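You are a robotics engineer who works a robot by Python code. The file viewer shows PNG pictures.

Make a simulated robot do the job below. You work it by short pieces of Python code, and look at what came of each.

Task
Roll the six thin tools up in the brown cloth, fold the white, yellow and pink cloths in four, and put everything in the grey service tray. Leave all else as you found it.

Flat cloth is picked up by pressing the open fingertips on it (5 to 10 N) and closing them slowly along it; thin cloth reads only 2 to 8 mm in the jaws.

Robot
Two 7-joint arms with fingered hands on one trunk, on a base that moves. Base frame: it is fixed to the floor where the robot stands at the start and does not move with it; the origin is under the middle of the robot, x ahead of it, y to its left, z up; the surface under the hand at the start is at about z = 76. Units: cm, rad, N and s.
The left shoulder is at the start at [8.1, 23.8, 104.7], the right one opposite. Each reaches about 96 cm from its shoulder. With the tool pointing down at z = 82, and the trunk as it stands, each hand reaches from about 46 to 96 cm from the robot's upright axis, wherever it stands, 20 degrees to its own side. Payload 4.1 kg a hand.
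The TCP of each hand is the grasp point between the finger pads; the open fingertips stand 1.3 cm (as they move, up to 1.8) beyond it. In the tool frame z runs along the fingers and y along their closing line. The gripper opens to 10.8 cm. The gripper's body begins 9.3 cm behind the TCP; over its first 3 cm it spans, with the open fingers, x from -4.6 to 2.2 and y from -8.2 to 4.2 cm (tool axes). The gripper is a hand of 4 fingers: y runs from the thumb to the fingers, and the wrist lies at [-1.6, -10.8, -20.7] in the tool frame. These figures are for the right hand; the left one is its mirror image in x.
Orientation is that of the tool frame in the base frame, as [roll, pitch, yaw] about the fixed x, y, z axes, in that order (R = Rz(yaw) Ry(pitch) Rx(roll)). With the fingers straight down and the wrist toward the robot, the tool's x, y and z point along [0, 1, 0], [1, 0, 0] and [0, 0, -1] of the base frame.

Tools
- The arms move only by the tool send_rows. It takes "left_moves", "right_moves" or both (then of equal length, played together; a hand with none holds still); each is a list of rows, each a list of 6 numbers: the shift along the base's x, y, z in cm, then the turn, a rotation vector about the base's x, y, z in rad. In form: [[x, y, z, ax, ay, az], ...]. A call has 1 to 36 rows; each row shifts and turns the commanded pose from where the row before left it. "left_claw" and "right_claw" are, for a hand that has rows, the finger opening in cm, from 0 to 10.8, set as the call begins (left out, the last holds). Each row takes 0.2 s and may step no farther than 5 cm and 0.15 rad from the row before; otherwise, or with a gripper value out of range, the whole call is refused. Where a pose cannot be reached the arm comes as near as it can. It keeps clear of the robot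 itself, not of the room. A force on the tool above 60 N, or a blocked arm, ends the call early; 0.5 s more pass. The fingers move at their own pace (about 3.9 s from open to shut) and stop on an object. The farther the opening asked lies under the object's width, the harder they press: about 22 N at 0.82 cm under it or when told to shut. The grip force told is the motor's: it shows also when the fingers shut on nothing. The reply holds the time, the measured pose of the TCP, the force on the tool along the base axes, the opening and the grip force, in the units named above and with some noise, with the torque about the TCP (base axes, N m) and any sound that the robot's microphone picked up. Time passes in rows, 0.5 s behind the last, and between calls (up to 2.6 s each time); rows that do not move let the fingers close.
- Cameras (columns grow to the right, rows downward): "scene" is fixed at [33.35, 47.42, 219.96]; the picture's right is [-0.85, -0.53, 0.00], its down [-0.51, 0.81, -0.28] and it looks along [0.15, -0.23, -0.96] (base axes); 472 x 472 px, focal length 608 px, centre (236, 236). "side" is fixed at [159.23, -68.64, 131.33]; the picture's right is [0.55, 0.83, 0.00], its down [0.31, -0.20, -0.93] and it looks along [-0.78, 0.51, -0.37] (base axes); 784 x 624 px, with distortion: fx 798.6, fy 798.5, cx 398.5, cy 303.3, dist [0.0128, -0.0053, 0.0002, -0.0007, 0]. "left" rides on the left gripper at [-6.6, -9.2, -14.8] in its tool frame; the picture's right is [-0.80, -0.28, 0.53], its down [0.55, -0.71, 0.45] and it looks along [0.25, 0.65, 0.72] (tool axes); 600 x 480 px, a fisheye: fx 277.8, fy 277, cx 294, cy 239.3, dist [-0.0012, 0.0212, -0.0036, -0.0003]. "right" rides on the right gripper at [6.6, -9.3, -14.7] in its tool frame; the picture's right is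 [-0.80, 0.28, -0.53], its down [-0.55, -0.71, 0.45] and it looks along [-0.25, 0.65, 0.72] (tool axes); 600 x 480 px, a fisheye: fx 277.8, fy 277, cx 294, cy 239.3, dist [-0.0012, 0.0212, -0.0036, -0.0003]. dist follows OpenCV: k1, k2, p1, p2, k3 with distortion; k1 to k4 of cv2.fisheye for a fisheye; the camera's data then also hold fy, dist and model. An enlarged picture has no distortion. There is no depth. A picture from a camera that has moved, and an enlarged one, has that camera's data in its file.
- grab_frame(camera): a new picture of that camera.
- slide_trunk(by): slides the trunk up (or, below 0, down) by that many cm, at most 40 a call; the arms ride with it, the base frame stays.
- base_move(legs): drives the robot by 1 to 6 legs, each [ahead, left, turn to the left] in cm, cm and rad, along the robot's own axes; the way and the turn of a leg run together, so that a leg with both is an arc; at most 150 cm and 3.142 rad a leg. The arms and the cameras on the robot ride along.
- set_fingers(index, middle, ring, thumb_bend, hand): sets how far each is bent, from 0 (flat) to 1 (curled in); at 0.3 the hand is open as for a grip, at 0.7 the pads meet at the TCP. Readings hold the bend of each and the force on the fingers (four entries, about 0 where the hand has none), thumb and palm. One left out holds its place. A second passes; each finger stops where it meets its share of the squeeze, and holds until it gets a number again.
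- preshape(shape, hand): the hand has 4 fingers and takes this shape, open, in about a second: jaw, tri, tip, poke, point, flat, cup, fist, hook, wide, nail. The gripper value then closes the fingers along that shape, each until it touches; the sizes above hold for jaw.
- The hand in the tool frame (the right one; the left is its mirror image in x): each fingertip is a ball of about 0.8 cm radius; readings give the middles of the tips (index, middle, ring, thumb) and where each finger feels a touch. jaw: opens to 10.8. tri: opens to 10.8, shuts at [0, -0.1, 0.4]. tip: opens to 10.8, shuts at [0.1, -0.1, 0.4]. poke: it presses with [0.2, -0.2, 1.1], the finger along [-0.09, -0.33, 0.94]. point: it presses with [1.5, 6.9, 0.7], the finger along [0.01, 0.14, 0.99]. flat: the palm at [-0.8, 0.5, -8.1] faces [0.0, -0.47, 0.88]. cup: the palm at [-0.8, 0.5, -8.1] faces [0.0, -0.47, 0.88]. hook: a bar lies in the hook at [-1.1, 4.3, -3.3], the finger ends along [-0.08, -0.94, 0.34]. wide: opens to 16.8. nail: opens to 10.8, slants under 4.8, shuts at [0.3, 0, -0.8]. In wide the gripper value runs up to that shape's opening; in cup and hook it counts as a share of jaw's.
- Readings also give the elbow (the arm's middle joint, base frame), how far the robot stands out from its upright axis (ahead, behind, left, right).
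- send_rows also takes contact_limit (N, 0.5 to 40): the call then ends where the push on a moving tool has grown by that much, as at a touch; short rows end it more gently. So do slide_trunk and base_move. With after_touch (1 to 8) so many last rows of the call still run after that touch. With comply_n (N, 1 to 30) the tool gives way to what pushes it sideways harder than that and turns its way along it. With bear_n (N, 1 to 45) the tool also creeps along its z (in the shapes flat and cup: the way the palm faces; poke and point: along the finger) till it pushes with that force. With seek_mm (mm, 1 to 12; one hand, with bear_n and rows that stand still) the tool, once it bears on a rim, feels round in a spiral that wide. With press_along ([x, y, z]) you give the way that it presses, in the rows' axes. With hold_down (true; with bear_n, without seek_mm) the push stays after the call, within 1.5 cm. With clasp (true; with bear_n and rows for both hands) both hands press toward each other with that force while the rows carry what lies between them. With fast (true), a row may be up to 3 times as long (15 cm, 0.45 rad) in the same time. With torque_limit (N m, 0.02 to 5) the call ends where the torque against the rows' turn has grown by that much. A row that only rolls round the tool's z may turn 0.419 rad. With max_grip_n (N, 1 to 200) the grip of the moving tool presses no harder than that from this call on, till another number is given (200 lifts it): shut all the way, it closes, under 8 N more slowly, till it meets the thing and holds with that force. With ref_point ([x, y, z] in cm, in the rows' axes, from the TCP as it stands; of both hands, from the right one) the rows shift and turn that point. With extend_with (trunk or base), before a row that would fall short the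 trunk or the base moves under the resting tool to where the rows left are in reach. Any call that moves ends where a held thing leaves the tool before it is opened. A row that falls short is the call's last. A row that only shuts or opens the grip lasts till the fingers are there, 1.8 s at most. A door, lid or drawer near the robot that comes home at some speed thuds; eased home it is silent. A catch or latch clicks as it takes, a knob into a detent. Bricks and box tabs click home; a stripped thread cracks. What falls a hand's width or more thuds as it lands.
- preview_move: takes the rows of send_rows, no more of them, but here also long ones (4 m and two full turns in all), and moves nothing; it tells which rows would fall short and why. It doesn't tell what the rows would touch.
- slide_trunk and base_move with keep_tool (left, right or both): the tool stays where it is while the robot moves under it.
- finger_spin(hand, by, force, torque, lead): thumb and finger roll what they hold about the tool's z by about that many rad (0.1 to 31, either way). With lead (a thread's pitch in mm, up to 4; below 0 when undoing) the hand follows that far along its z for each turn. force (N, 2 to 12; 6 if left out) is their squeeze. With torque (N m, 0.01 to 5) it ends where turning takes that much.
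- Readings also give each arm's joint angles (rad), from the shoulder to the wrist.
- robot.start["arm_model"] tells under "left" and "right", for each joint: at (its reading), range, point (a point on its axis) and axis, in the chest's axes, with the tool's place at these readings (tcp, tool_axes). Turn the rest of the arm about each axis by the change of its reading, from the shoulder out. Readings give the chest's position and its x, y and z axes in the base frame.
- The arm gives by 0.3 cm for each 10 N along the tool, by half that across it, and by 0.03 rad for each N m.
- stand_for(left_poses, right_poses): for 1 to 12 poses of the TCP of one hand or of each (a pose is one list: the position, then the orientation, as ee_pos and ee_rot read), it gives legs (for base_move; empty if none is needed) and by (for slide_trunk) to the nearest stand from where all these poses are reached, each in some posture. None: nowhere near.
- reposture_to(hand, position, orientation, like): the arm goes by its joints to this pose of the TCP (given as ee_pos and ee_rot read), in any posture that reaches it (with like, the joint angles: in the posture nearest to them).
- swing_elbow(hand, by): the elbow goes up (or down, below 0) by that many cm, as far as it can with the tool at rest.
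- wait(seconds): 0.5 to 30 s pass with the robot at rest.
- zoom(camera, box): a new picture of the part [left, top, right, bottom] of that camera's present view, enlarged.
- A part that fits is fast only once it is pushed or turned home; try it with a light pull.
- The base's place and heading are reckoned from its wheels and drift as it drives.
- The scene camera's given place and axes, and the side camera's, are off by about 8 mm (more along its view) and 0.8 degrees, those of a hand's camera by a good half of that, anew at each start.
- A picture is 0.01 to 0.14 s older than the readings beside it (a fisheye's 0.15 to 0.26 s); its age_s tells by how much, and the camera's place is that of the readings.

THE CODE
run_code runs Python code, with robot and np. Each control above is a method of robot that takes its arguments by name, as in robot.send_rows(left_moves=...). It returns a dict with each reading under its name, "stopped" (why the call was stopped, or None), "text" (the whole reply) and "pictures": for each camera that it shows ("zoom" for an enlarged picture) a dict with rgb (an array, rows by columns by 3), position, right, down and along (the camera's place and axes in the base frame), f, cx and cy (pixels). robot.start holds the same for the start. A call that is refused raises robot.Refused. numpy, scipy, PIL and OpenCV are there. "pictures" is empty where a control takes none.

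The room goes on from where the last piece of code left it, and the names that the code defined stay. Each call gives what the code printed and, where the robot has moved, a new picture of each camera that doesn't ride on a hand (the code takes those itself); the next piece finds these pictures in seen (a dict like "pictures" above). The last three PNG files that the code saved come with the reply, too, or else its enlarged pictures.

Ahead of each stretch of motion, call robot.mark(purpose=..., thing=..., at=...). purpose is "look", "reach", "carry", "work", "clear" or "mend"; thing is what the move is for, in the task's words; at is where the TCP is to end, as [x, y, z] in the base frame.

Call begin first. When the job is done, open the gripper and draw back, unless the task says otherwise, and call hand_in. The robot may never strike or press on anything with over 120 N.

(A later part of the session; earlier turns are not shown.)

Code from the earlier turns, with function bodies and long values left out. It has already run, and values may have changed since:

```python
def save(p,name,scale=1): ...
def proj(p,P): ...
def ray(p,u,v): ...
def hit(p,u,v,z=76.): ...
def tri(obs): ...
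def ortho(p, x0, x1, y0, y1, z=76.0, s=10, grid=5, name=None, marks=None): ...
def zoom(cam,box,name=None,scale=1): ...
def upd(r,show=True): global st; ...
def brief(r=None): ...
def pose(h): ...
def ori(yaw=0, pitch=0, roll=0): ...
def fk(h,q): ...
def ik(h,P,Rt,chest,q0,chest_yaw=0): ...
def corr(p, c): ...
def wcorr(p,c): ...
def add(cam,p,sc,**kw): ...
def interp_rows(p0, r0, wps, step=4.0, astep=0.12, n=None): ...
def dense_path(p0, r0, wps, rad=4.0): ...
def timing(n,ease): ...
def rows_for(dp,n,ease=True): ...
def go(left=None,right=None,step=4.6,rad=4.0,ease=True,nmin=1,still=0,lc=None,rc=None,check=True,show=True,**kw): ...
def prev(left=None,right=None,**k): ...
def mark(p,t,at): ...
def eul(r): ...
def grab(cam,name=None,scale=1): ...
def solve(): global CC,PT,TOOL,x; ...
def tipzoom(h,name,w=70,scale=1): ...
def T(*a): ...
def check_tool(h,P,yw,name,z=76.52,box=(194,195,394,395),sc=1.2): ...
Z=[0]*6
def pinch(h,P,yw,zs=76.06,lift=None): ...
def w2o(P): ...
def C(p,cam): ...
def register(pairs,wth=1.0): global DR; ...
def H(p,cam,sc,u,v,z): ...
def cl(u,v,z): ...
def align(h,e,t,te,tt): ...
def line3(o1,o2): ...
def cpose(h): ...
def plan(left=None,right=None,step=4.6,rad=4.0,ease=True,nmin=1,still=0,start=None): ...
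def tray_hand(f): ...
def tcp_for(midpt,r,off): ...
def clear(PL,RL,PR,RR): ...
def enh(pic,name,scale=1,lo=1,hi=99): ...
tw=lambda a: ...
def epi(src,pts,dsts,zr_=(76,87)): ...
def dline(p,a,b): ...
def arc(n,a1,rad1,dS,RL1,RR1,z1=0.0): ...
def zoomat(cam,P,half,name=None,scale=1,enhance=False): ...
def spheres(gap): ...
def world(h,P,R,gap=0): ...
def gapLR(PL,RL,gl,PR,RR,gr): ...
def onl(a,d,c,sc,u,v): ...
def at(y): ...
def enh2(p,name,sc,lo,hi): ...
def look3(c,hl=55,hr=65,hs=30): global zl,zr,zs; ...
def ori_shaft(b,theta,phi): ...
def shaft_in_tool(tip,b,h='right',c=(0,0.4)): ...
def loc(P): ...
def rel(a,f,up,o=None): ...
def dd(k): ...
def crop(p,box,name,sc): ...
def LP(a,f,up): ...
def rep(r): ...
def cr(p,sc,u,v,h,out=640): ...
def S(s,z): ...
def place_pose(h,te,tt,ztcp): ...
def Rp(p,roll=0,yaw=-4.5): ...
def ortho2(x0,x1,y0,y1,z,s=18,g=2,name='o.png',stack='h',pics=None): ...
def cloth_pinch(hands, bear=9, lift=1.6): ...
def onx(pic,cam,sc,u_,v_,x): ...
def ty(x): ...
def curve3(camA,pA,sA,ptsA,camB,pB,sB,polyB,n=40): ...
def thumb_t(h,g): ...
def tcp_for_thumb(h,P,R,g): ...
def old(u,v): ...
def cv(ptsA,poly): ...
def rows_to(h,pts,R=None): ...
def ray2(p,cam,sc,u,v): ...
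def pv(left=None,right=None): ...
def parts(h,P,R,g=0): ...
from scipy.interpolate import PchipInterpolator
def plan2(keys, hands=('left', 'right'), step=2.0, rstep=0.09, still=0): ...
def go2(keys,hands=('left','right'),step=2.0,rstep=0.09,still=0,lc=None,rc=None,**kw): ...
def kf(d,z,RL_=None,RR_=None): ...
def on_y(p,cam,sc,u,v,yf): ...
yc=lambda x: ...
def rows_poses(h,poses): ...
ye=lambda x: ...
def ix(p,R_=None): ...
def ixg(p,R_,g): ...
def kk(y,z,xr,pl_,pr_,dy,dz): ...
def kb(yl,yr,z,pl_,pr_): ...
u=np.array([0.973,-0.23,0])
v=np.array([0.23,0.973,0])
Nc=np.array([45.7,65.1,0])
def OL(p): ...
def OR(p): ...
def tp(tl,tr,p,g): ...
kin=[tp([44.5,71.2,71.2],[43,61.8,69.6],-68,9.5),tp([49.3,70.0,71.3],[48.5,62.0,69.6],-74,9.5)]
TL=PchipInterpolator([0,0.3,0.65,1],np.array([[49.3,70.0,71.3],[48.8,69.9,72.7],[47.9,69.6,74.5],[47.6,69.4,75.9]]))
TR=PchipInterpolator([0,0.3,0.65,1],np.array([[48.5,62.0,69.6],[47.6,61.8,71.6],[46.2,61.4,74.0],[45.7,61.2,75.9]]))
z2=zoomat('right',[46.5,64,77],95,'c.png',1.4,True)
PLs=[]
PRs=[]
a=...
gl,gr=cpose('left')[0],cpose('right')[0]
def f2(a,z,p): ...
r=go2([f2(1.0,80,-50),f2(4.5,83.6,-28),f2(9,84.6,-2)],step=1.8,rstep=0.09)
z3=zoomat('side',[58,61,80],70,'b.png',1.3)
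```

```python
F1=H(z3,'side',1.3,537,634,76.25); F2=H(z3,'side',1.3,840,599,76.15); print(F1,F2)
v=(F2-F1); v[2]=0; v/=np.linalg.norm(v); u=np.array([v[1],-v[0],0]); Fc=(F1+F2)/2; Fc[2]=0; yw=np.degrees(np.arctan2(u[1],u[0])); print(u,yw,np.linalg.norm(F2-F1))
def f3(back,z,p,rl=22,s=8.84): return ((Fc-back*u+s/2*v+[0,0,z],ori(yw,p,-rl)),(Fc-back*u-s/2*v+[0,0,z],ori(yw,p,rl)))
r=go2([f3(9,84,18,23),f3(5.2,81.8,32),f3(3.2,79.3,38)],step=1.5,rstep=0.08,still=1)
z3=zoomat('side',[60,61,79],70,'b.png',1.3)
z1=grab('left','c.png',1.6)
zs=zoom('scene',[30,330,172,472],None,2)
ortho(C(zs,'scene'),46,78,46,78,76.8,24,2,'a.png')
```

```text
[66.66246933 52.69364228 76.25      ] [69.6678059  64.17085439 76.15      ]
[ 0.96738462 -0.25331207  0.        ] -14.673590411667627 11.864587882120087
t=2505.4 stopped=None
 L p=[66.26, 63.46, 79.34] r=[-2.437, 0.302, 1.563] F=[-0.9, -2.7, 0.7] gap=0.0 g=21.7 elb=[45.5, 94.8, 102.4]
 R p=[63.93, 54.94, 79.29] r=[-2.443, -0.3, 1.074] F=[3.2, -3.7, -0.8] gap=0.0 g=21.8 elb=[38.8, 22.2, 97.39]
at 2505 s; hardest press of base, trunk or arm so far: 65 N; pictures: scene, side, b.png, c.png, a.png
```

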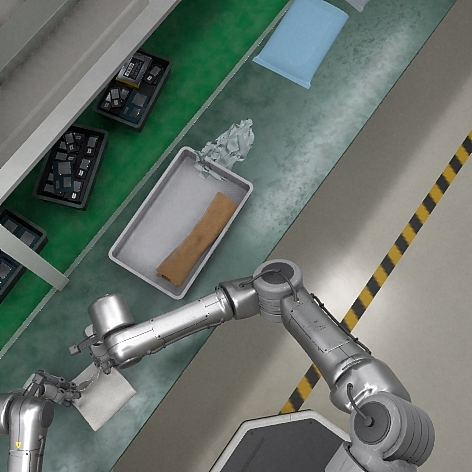

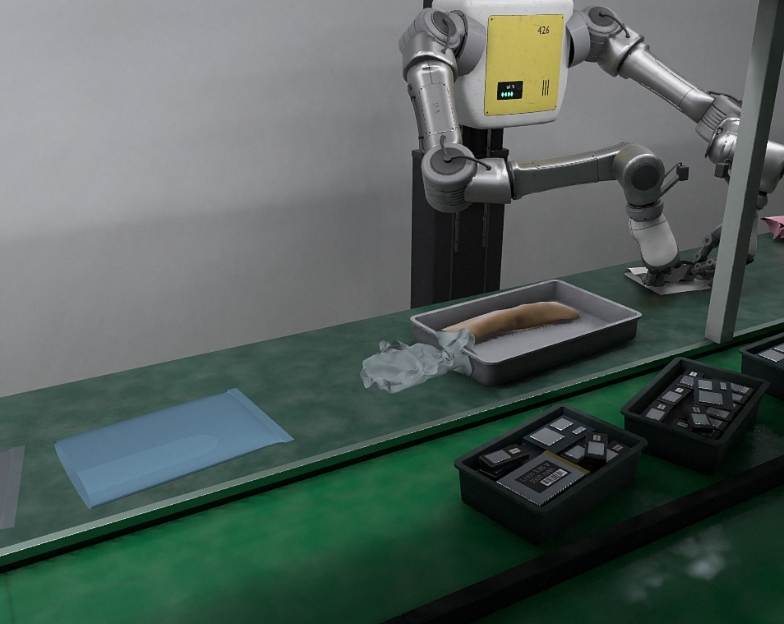

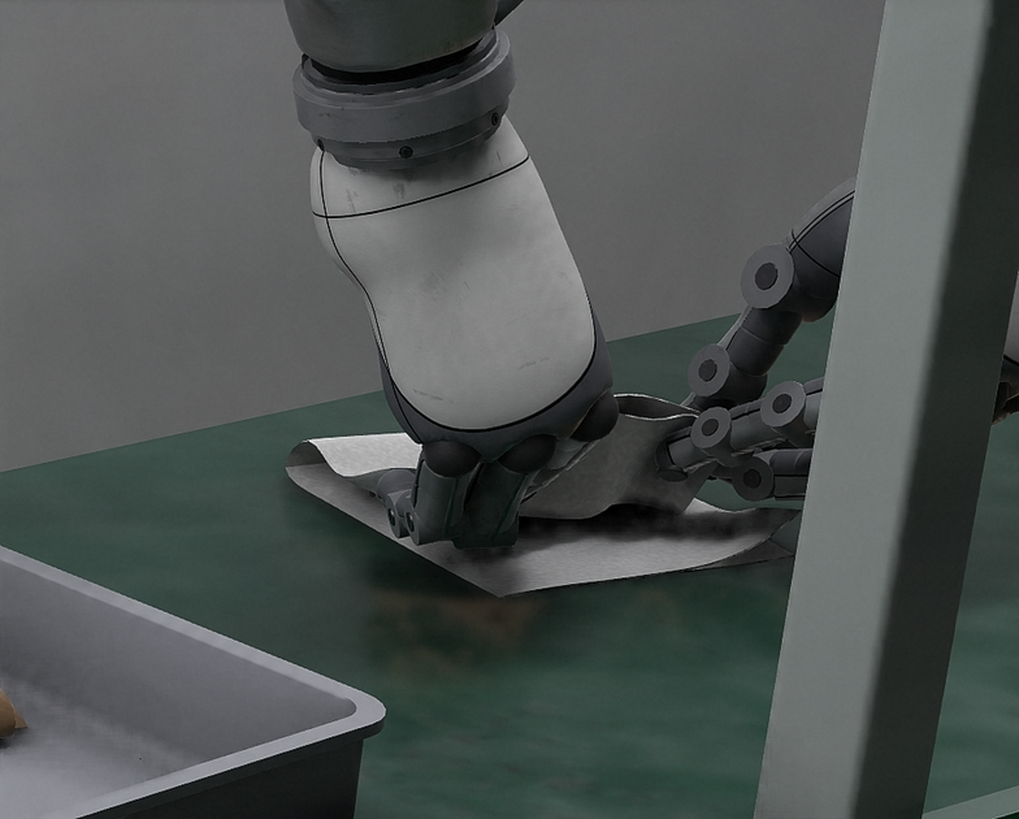

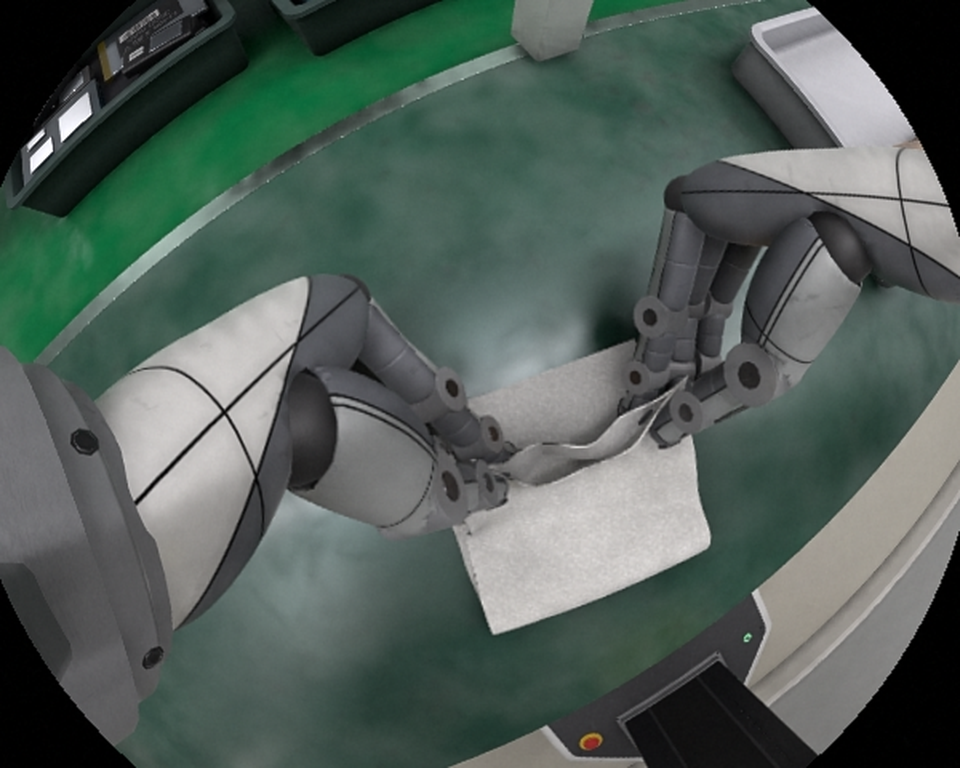

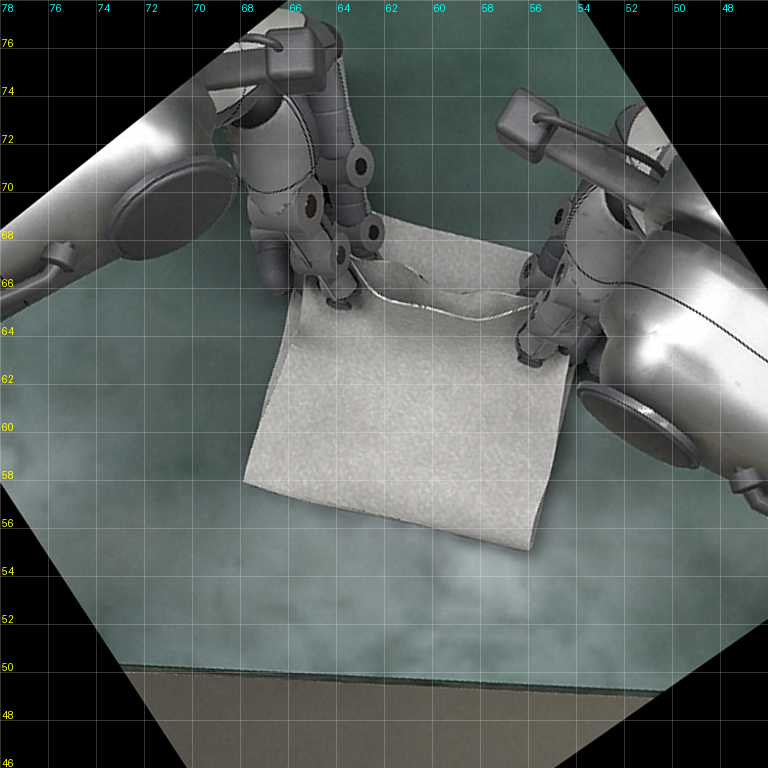

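```python
r=go2([f3(2.3,79.3,44,21,9.3)],step=0.8,rstep=0.06)
mark('clear','white cloth',[72,58,84])
rw=[Z,[0.1,0,0.1,0,0,0],[0.3,-0.08,0.15,0,0,0],[0.6,-0.15,0.15,0,0,0]]
r=upd(robot.send_rows(left_moves=rw,right_moves=rw,left_claw=2.0,right_claw=2.0),True)
r=go2([f3(-2,80.4,44,21,9.6),f3(-3.5,85,32,21,12)],step=1.8,still=1)
z3=zoomat('side',[60,61,79],70,'b.png',1.3)
z1=zoomat('left',[62,60,77],110,'c.png',1.4,True)
zs=zoom('scene',[30,330,172,472],None,2)
ortho(C(zs,'scene'),46,78,46,78,76.8,24,2,'a.png')
```

```text
t=2506.5 stopped=None
 L p=[67.16, 63.42, 79.21] r=[-2.345, 0.261, 1.576] F=[-1.4, -6.1, 0.3] gap=0.0 g=22.0 elb=[46.9, 92.0, 103.5]
 R p=[64.75, 54.66, 79.3] r=[-2.337, -0.261, 1.057] F=[3.4, 1.4, -1.7] gap=0.0 g=21.3 elb=[40.2, 23.5, 98.4]
t=2509.2 stopped=None
 L p=[68.16, 63.28, 79.63] r=[-2.342, 0.259, 1.574] F=[-0.6, -2.0, -0.6] gap=2.08 g=0.0 elb=[47.4, 91.0, 104.0]
 R p=[65.83, 54.31, 79.71] r=[-2.338, -0.259, 1.058] F=[1.5, -3.5, -1.6] gap=2.1 g=0.0 elb=[40.8, 23.79, 99.0]
t=2511.2 stopped=None
 L p=[73.07, 63.36, 85.01] r=[-2.551, 0.31, 1.514] F=[0.0, -1.1, 0.1] gap=2.08 g=0.1 elb=[48.1, 92.5, 106.2]
 R p=[69.98, 51.74, 85.0] r=[-2.546, -0.308, 1.108] F=[2.1, -2.9, -1.2] gap=2.1 g=0.0 elb=[41.5, 21.8, 101.4]
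at 2512 s; hardest press of base, trunk or arm so far: 65 N; pictures: scene, side, b.png, c.png, a.png
```

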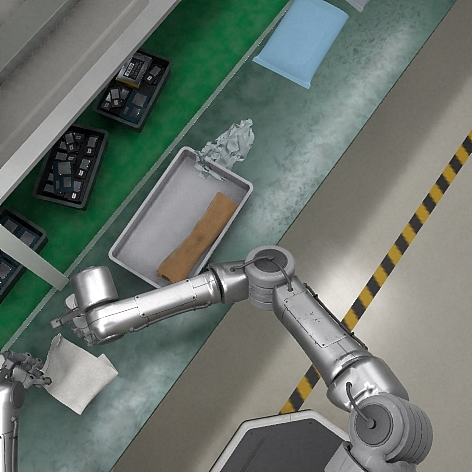

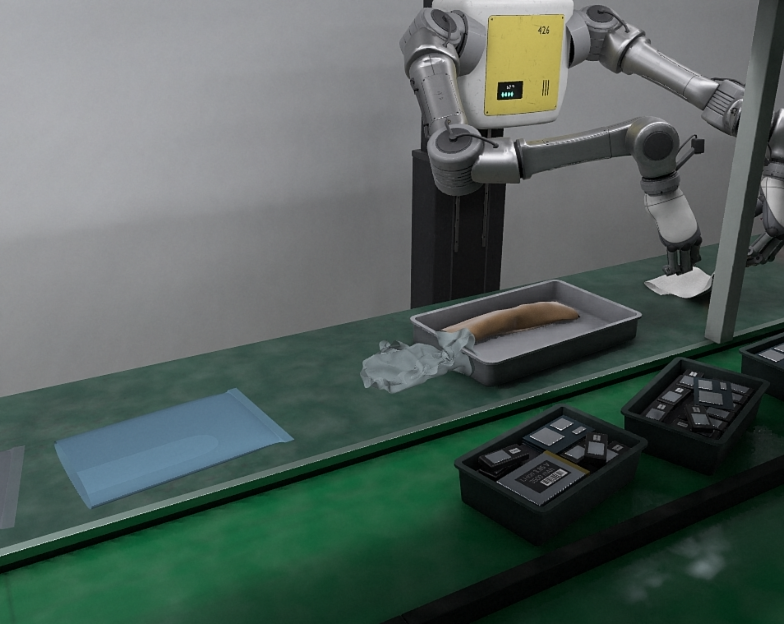

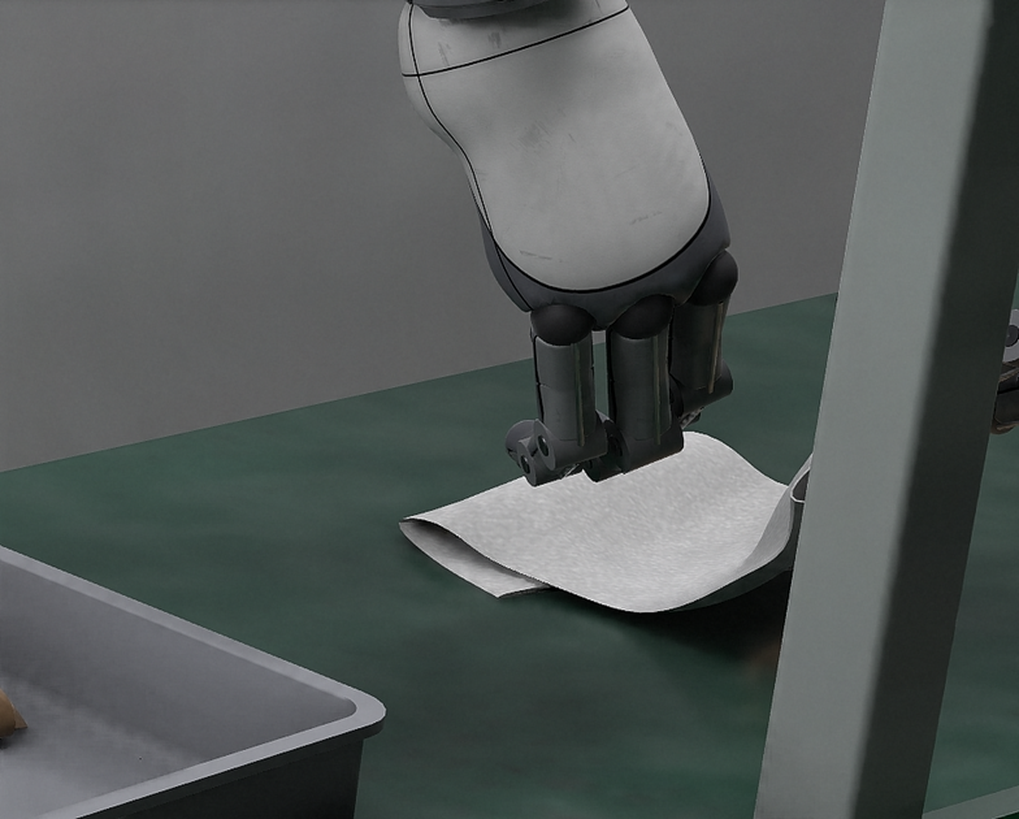

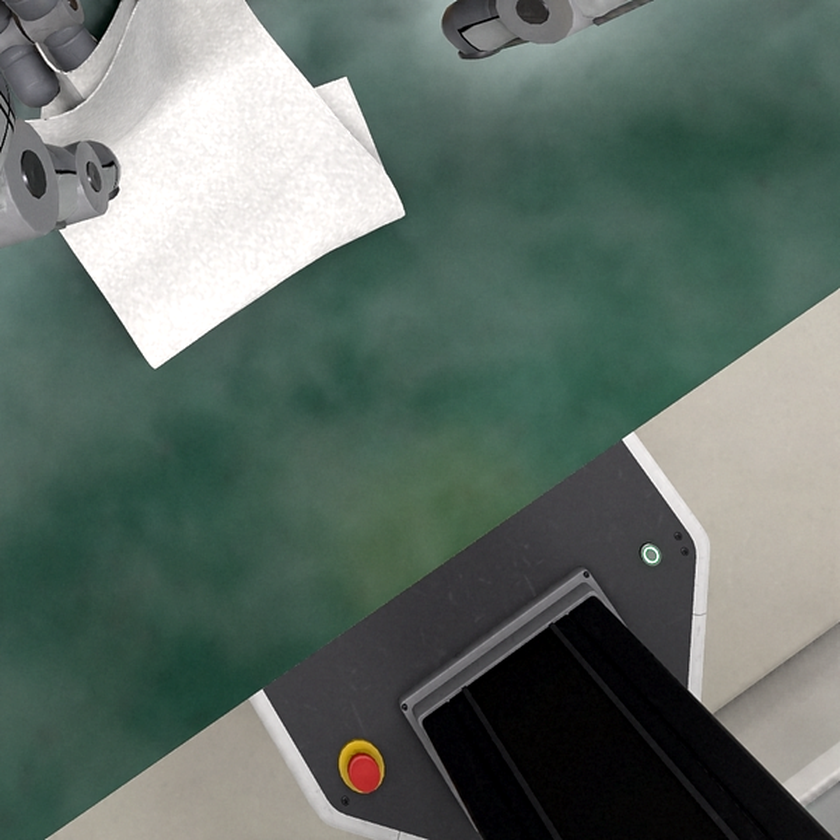

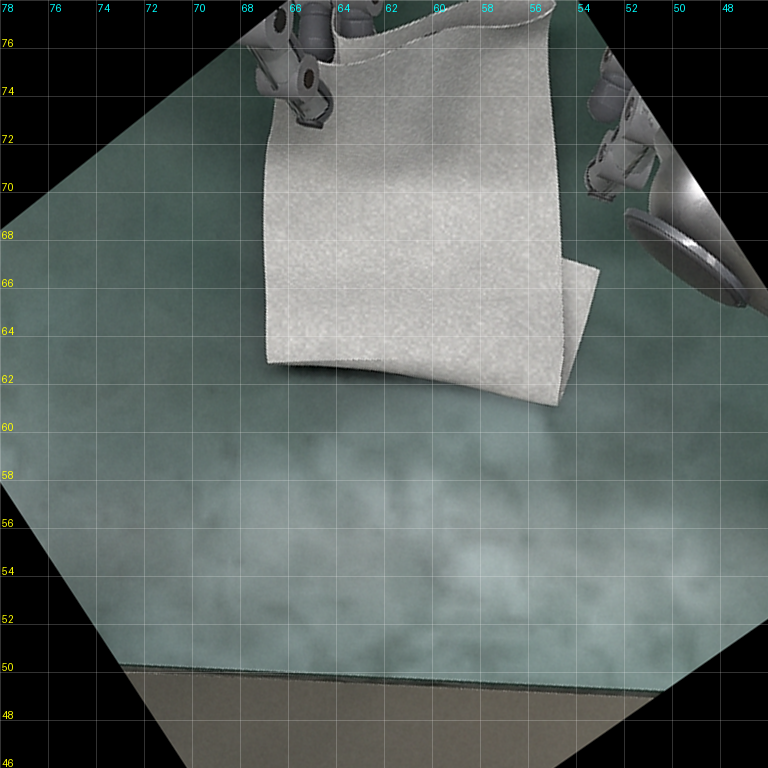

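```python
z1=zoomat('left',[73,60,82],110,'a.png',1.6,True)
z2=zoomat('right',[73,60,82],100,'b.png',1.6,True)
zs=zoom('scene',[10,325,110,425],'c.png',1.8)
for h in('left','right'): print([np.round(pose(h)[0]+pose(h)[1].apply(t),1) for t in r[h+'_fingertips']])
```

```text
[array([74.3, 62.1, 84. ]), array([74.4, 63.8, 83.5]), array([74.7, 65.6, 83.2]), array([71.4, 63.9, 85.7])]
[array([71.7, 52.3, 83.9]), array([70.9, 50.8, 83.4]), array([70.3, 49. , 83.2]), array([68.3, 52.1, 85.8])]
at 2512 s; hardest press of base, trunk or arm so far: 65 N; pictures: a.png, b.png, c.png
```

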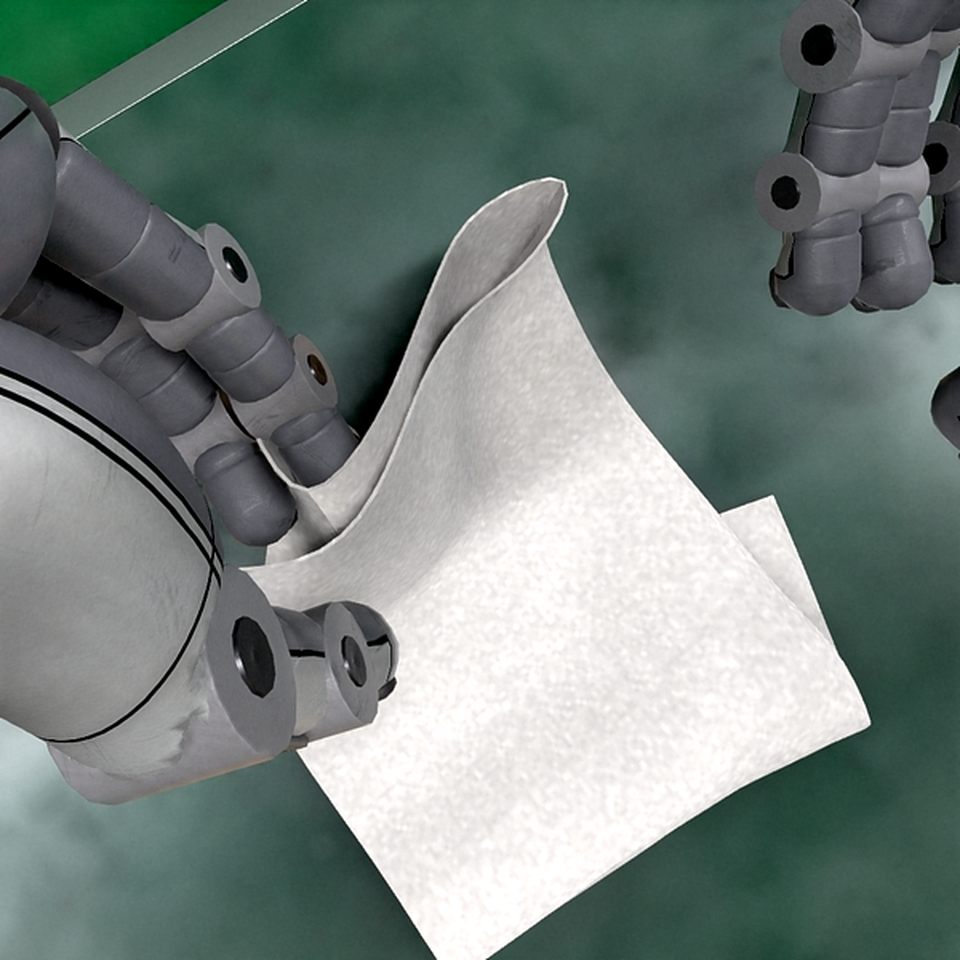

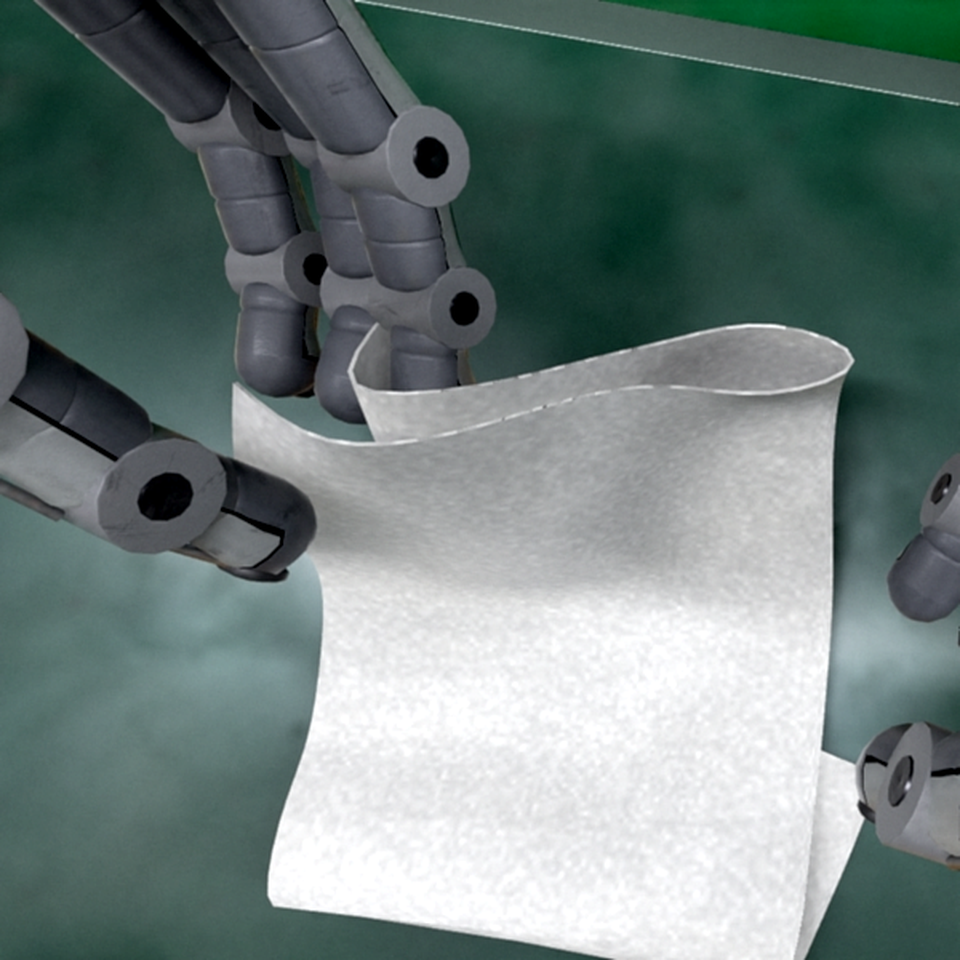

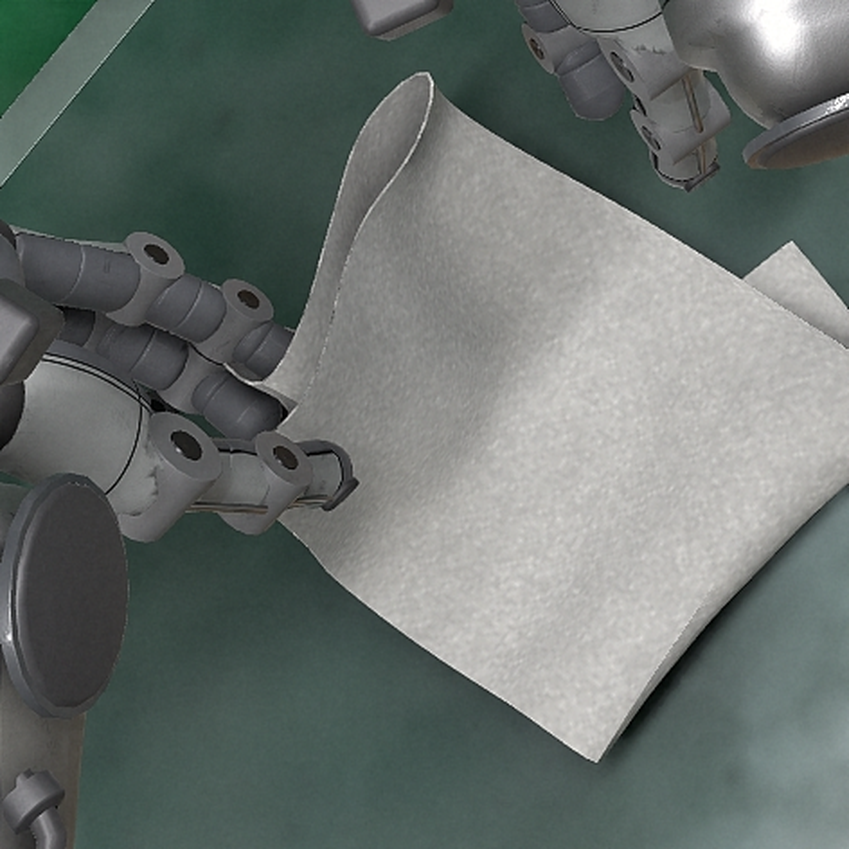

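```python
print('foldtop',T(('left',z1,1.6,565,185),('right',z2,1.6,853,358),('scene',zs,1.8,430,75)))
print('outer corner',T(('left',z1,1.6,240,568),('right',z2,1.6,234,383)))
print('inner kink',T(('left',z1,1.6,305,488),('right',z2,1.6,358,390)))
c=curve3('left',z1,1.6,[(510,275),(450,330),(415,410),(375,495)],'right',z2,1.6,[(845,380),(780,395),(650,386),(550,405),(400,443),(330,440)],12)
c=curve3('left',z1,1.6,[(548,245),(580,330),(640,410),(720,515)],'scene',zs,1.8,[(433,85),(470,125),(600,195),(745,278),(849,350)],12)
print('lower corner',T(('left',z1,1.6,772,495),('scene',zs,1.8,793,241)),'fold2 L',T(('right',z2,1.6,272,905),('scene',zs,1.8,598,763)))
```

```text
foldtop (array([76.11, 54.49, 82.4 ]), array([0.04, 0.16, 0.13]))
outer corner (array([73.54, 64.4 , 86.3 ]), array([0.08, 0.08]))
inner kink (array([73.91, 62.77, 85.44]), array([0.03, 0.03]))
(510, 275) (array([75.1, 56.7, 82.8]), 0.01, (732, 391))
(450, 330) (array([74.8, 58.6, 83.4]), 0.02, (631, 389))
(415, 410) (array([74. , 60.2, 84.5]), 0.01, (522, 411))
(375, 495) (array([73.1, 61.8, 85.2]), 0.01, (413, 439))
(548, 245) (array([75.3, 55. , 80.7]), 0.02, (456, 110))
(580, 330) (array([73.3, 55. , 78.5]), 0.01, (540, 163))
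(640, 410) (array([70.7, 54.8, 77.7]), 0.01, (626, 210))
(720, 515) (array([67.2, 54.5, 76.7]), 0.03, (745, 278))
lower corner (array([66.79, 52.99, 76.39]), array([0.04, 0.04])) fold2 L (array([62.67, 66.74, 77.8 ]), array([0.07, 0.07]))
at 2512 s; hardest press of base, trunk or arm so far: 65 N; pictures: none, as the robot has not moved
```

```python
pL=grab('left','l.png',2); pR=grab('right','r.png',2); zs_=zoomat('side',(70,58,81),16,'s.png',1)
```

```text
at 2512 s; hardest press of base, trunk or arm so far: 65 N; pictures: l.png, r.png, s.png
```

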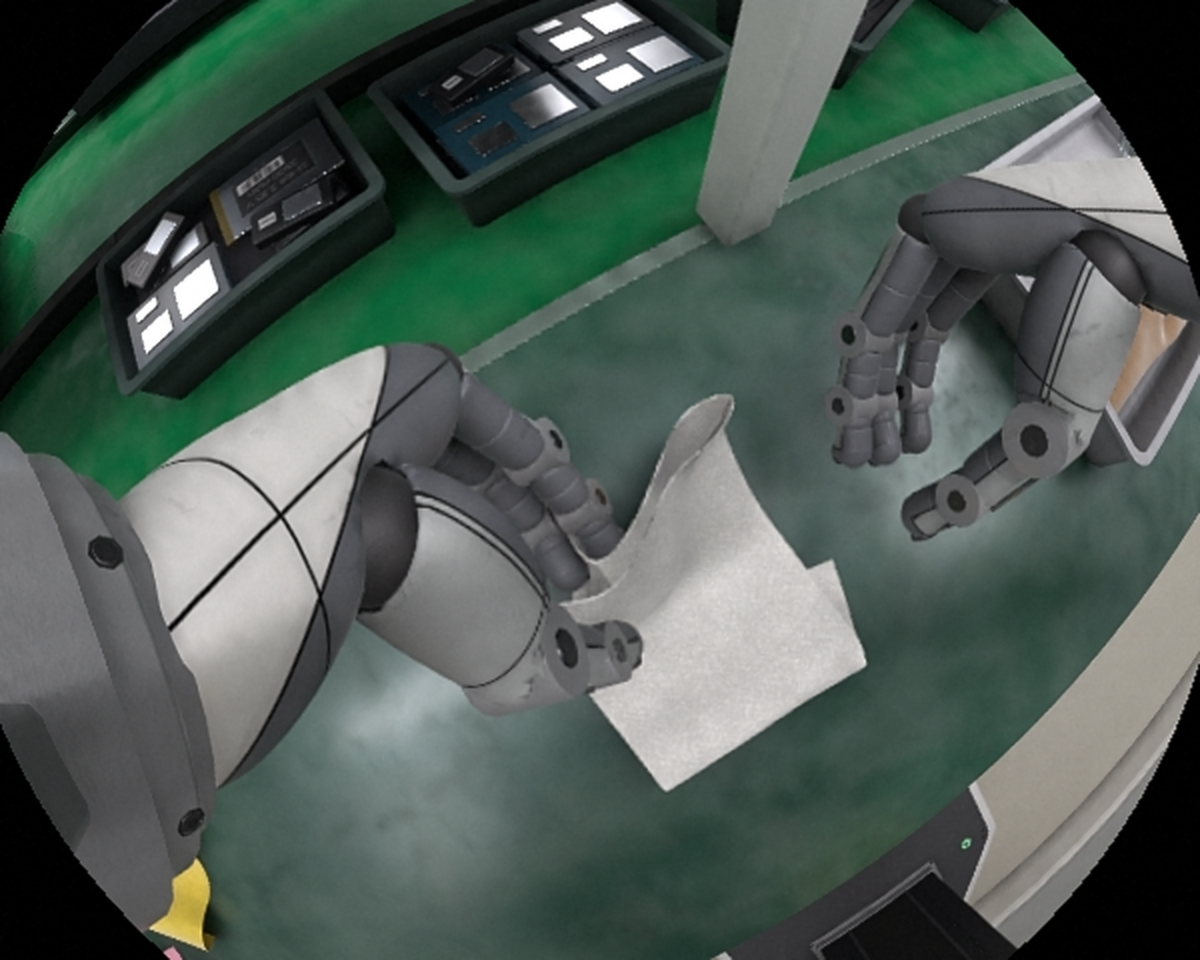

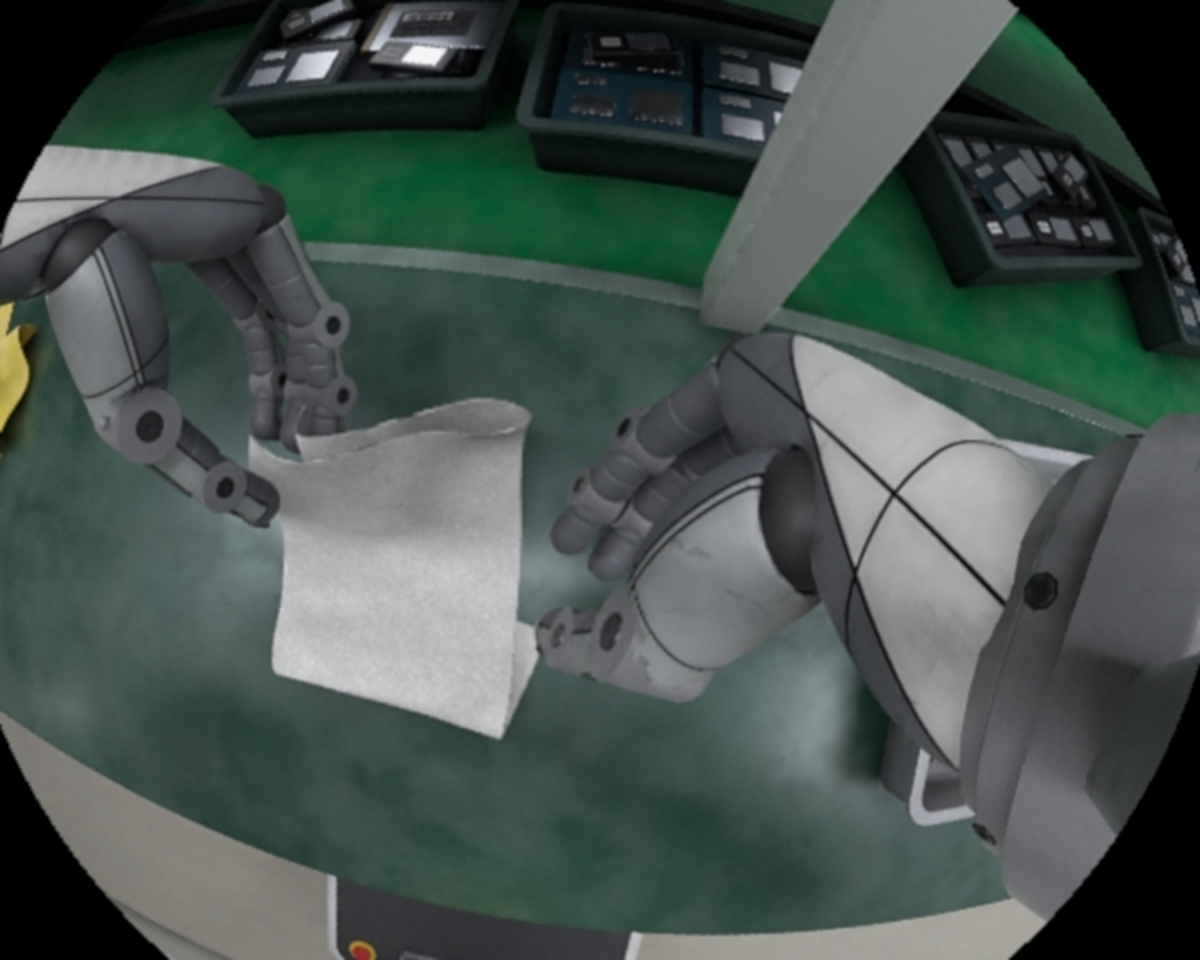

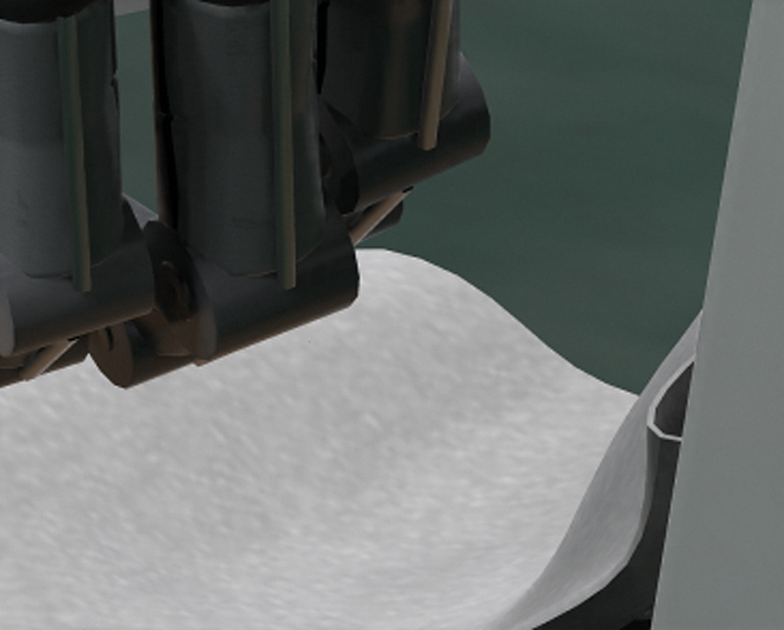

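```python
PL,RL=cpose('left')
Rr=ori(-12,34,21)
tg=np.array([74.9,56.8,81.3])
print(gapLR(PL,RL,2.1,tg,Rr,4.2), world('right',tg,Rr,4.2)[0][:,2].min())
a,ra=world('right',tg,Rr,4.2); print((a[:,2]-ra).min())
keys=[(([73.2,50.6,83.6],Rr),),(([74.6,52.4,81.9],Rr),),((tg,Rr),)]
print(pv(None,[k[0] for k in keys]))
mark('mend','white cloth',tg)
r=go2(keys,hands=('right',),step=1.2,rc=4.2,still=1)
print(r['right_fingertips'])
pL=grab('left','l.png',2); pR=grab('right','r.png',2)
```

```text
(2.8, 15, 15) 80.26752293872246
79.26752293872246
every row is in reach
t=2514.7 stopped=None
 L p=[73.08, 63.39, 84.99] r=[-2.551, 0.31, 1.512] F=[0.1, -1.0, -0.2] gap=2.08 g=0.1 elb=[48.0, 92.5, 106.2]
 R p=[74.86, 56.82, 81.3] r=[-2.523, -0.305, 1.153] F=[2.5, -5.3, -0.8] gap=4.09 g=0.2 elb=[44.7, 29.6, 102.3]
[[0.91, 2.84, 0.45], [-0.83, 2.88, 0.43], [-2.74, 2.89, 0.03], [-0.24, -2.88, 0.28]]
at 2515 s; hardest press of base, trunk or arm so far: 65 N; pictures: scene, side, l.png, r.png
```

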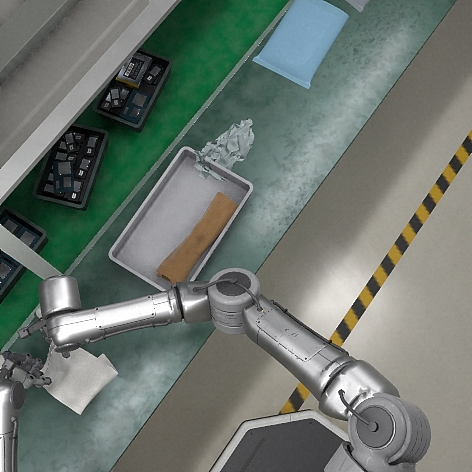

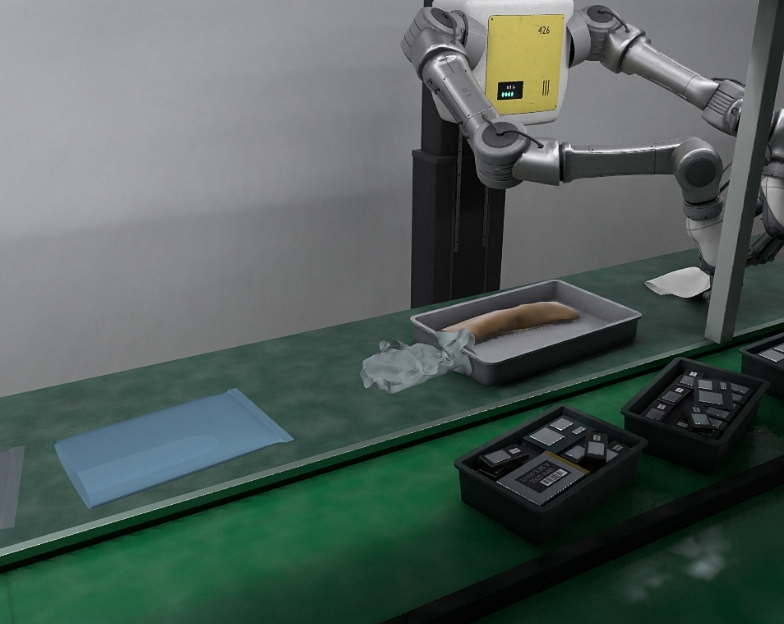

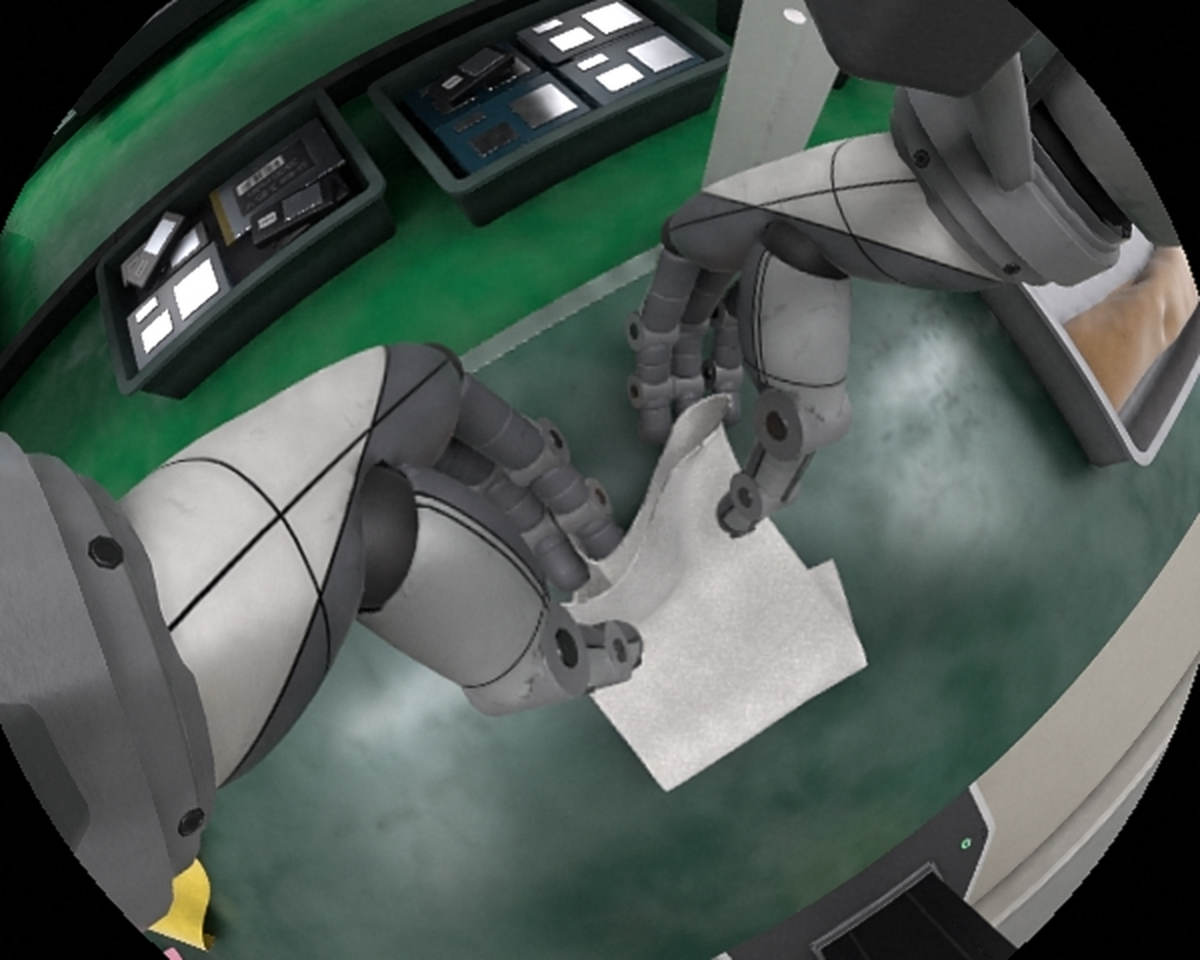

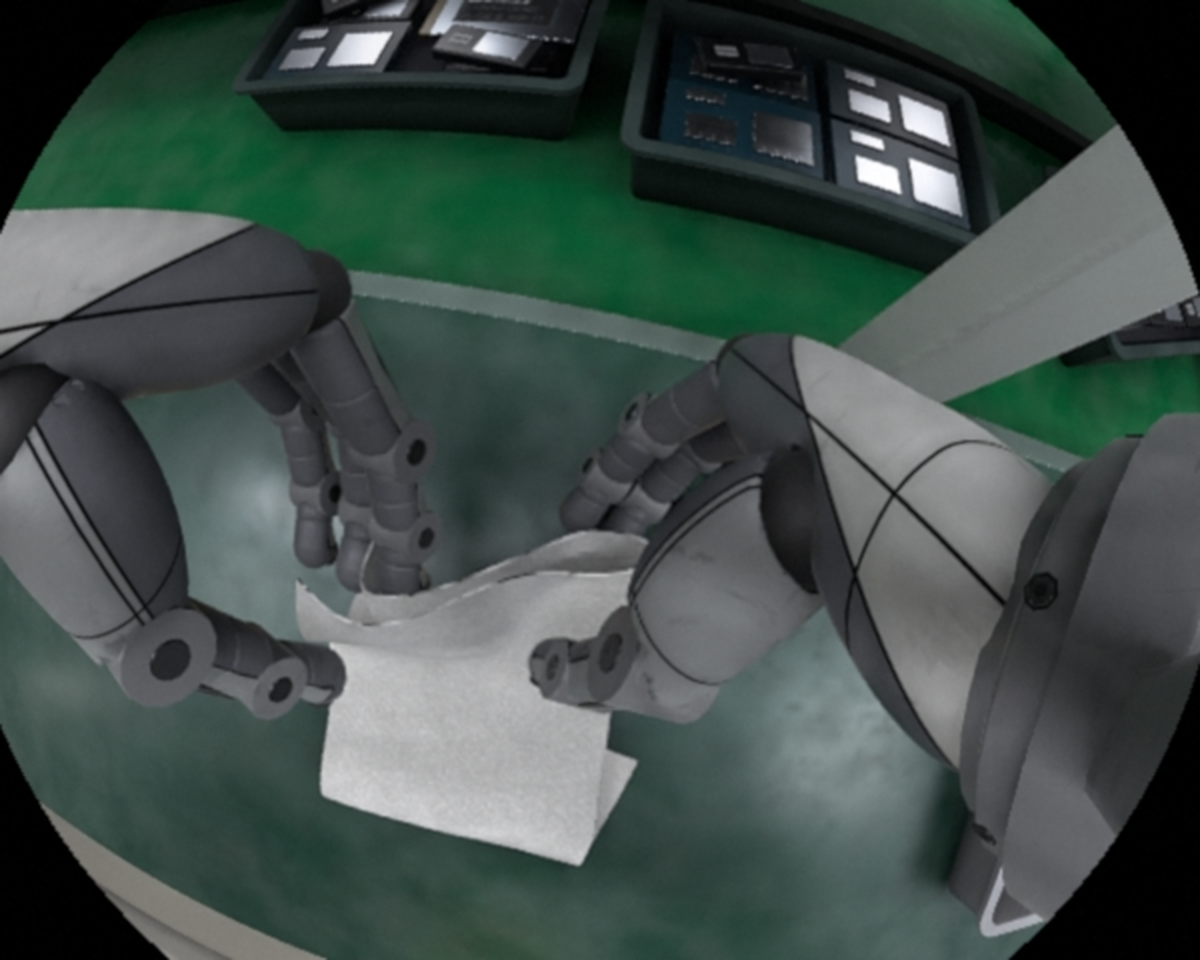

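```python
PL,RL=cpose('left'); PR,RR=cpose('right')
dz=RL.apply([0,0,0.6])
rows=[list(dz/2)+[0,0,0]]*2+[Z]*6
r=upd(robot.send_rows(left_moves=rows,right_moves=[Z]*8,left_claw=0,right_claw=0),True)
print(r['left_fingertips'],r['right_fingertips']); print({k:r[k] for k in r if 'bend' in k or 'finger' in k})
pL=grab('left','l.png',2); pR=grab('right','r.png',2)
PL,RL=cpose('left'); PR,RR=cpose('right'); print(np.linalg.norm(PL-PR))
```

```text
t=2516.8 stopped=None
 L p=[72.76, 63.28, 84.59] r=[-2.551, 0.31, 1.514] F=[1.0, -0.2, 0.8] gap=0.0 g=21.6 elb=[47.9, 92.6, 105.9]
 R p=[74.85, 56.82, 81.31] r=[-2.523, -0.305, 1.153] F=[2.3, -5.1, -0.6] gap=0.0 g=0.1 elb=[44.7, 29.6, 102.3]
[[-1.01, 0.22, 0.43], [1.07, -0.17, 0.41], [2.75, 0.01, 0.0], [-0.15, -0.94, 0.43]] [[0.89, 0.72, 0.5], [-0.9, 0.35, 0.46], [-2.82, 0.04, 0.08], [0.04, -1.07, 0.38]]
{'left_finger_gap': 0.0, 'left_bend': [0.69, 0.72, 0.72, 0.7], 'left_finger forces': [0.1, 0.0, 0.0, 0.1, 0.0, 0.0], 'left_fingertips': [[-1.01, 0.22, 0.43], [1.07, -0.17, 0.41], [2.75, 0.01, 0.0], [-0.15, -0.94, 0.43]], 'right_finger_gap': 0.0, 'right_bend': [0.7, 0.71, 0.71, 0.7], 'right_finger forces': [0.0, 0.1, 0.1, 0.1, 0.0, 0.0], 'right_fingertips': [[0.89, 0.72, 0.5], [-0.9, 0.35, 0.46], [-2.82, 0.04, 0.08], [0.04, -1.07, 0.38]]}
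7.540431022163121
at 2517 s; hardest press of base, trunk or arm so far: 65 N; pictures: scene, side, l.png, r.png
```

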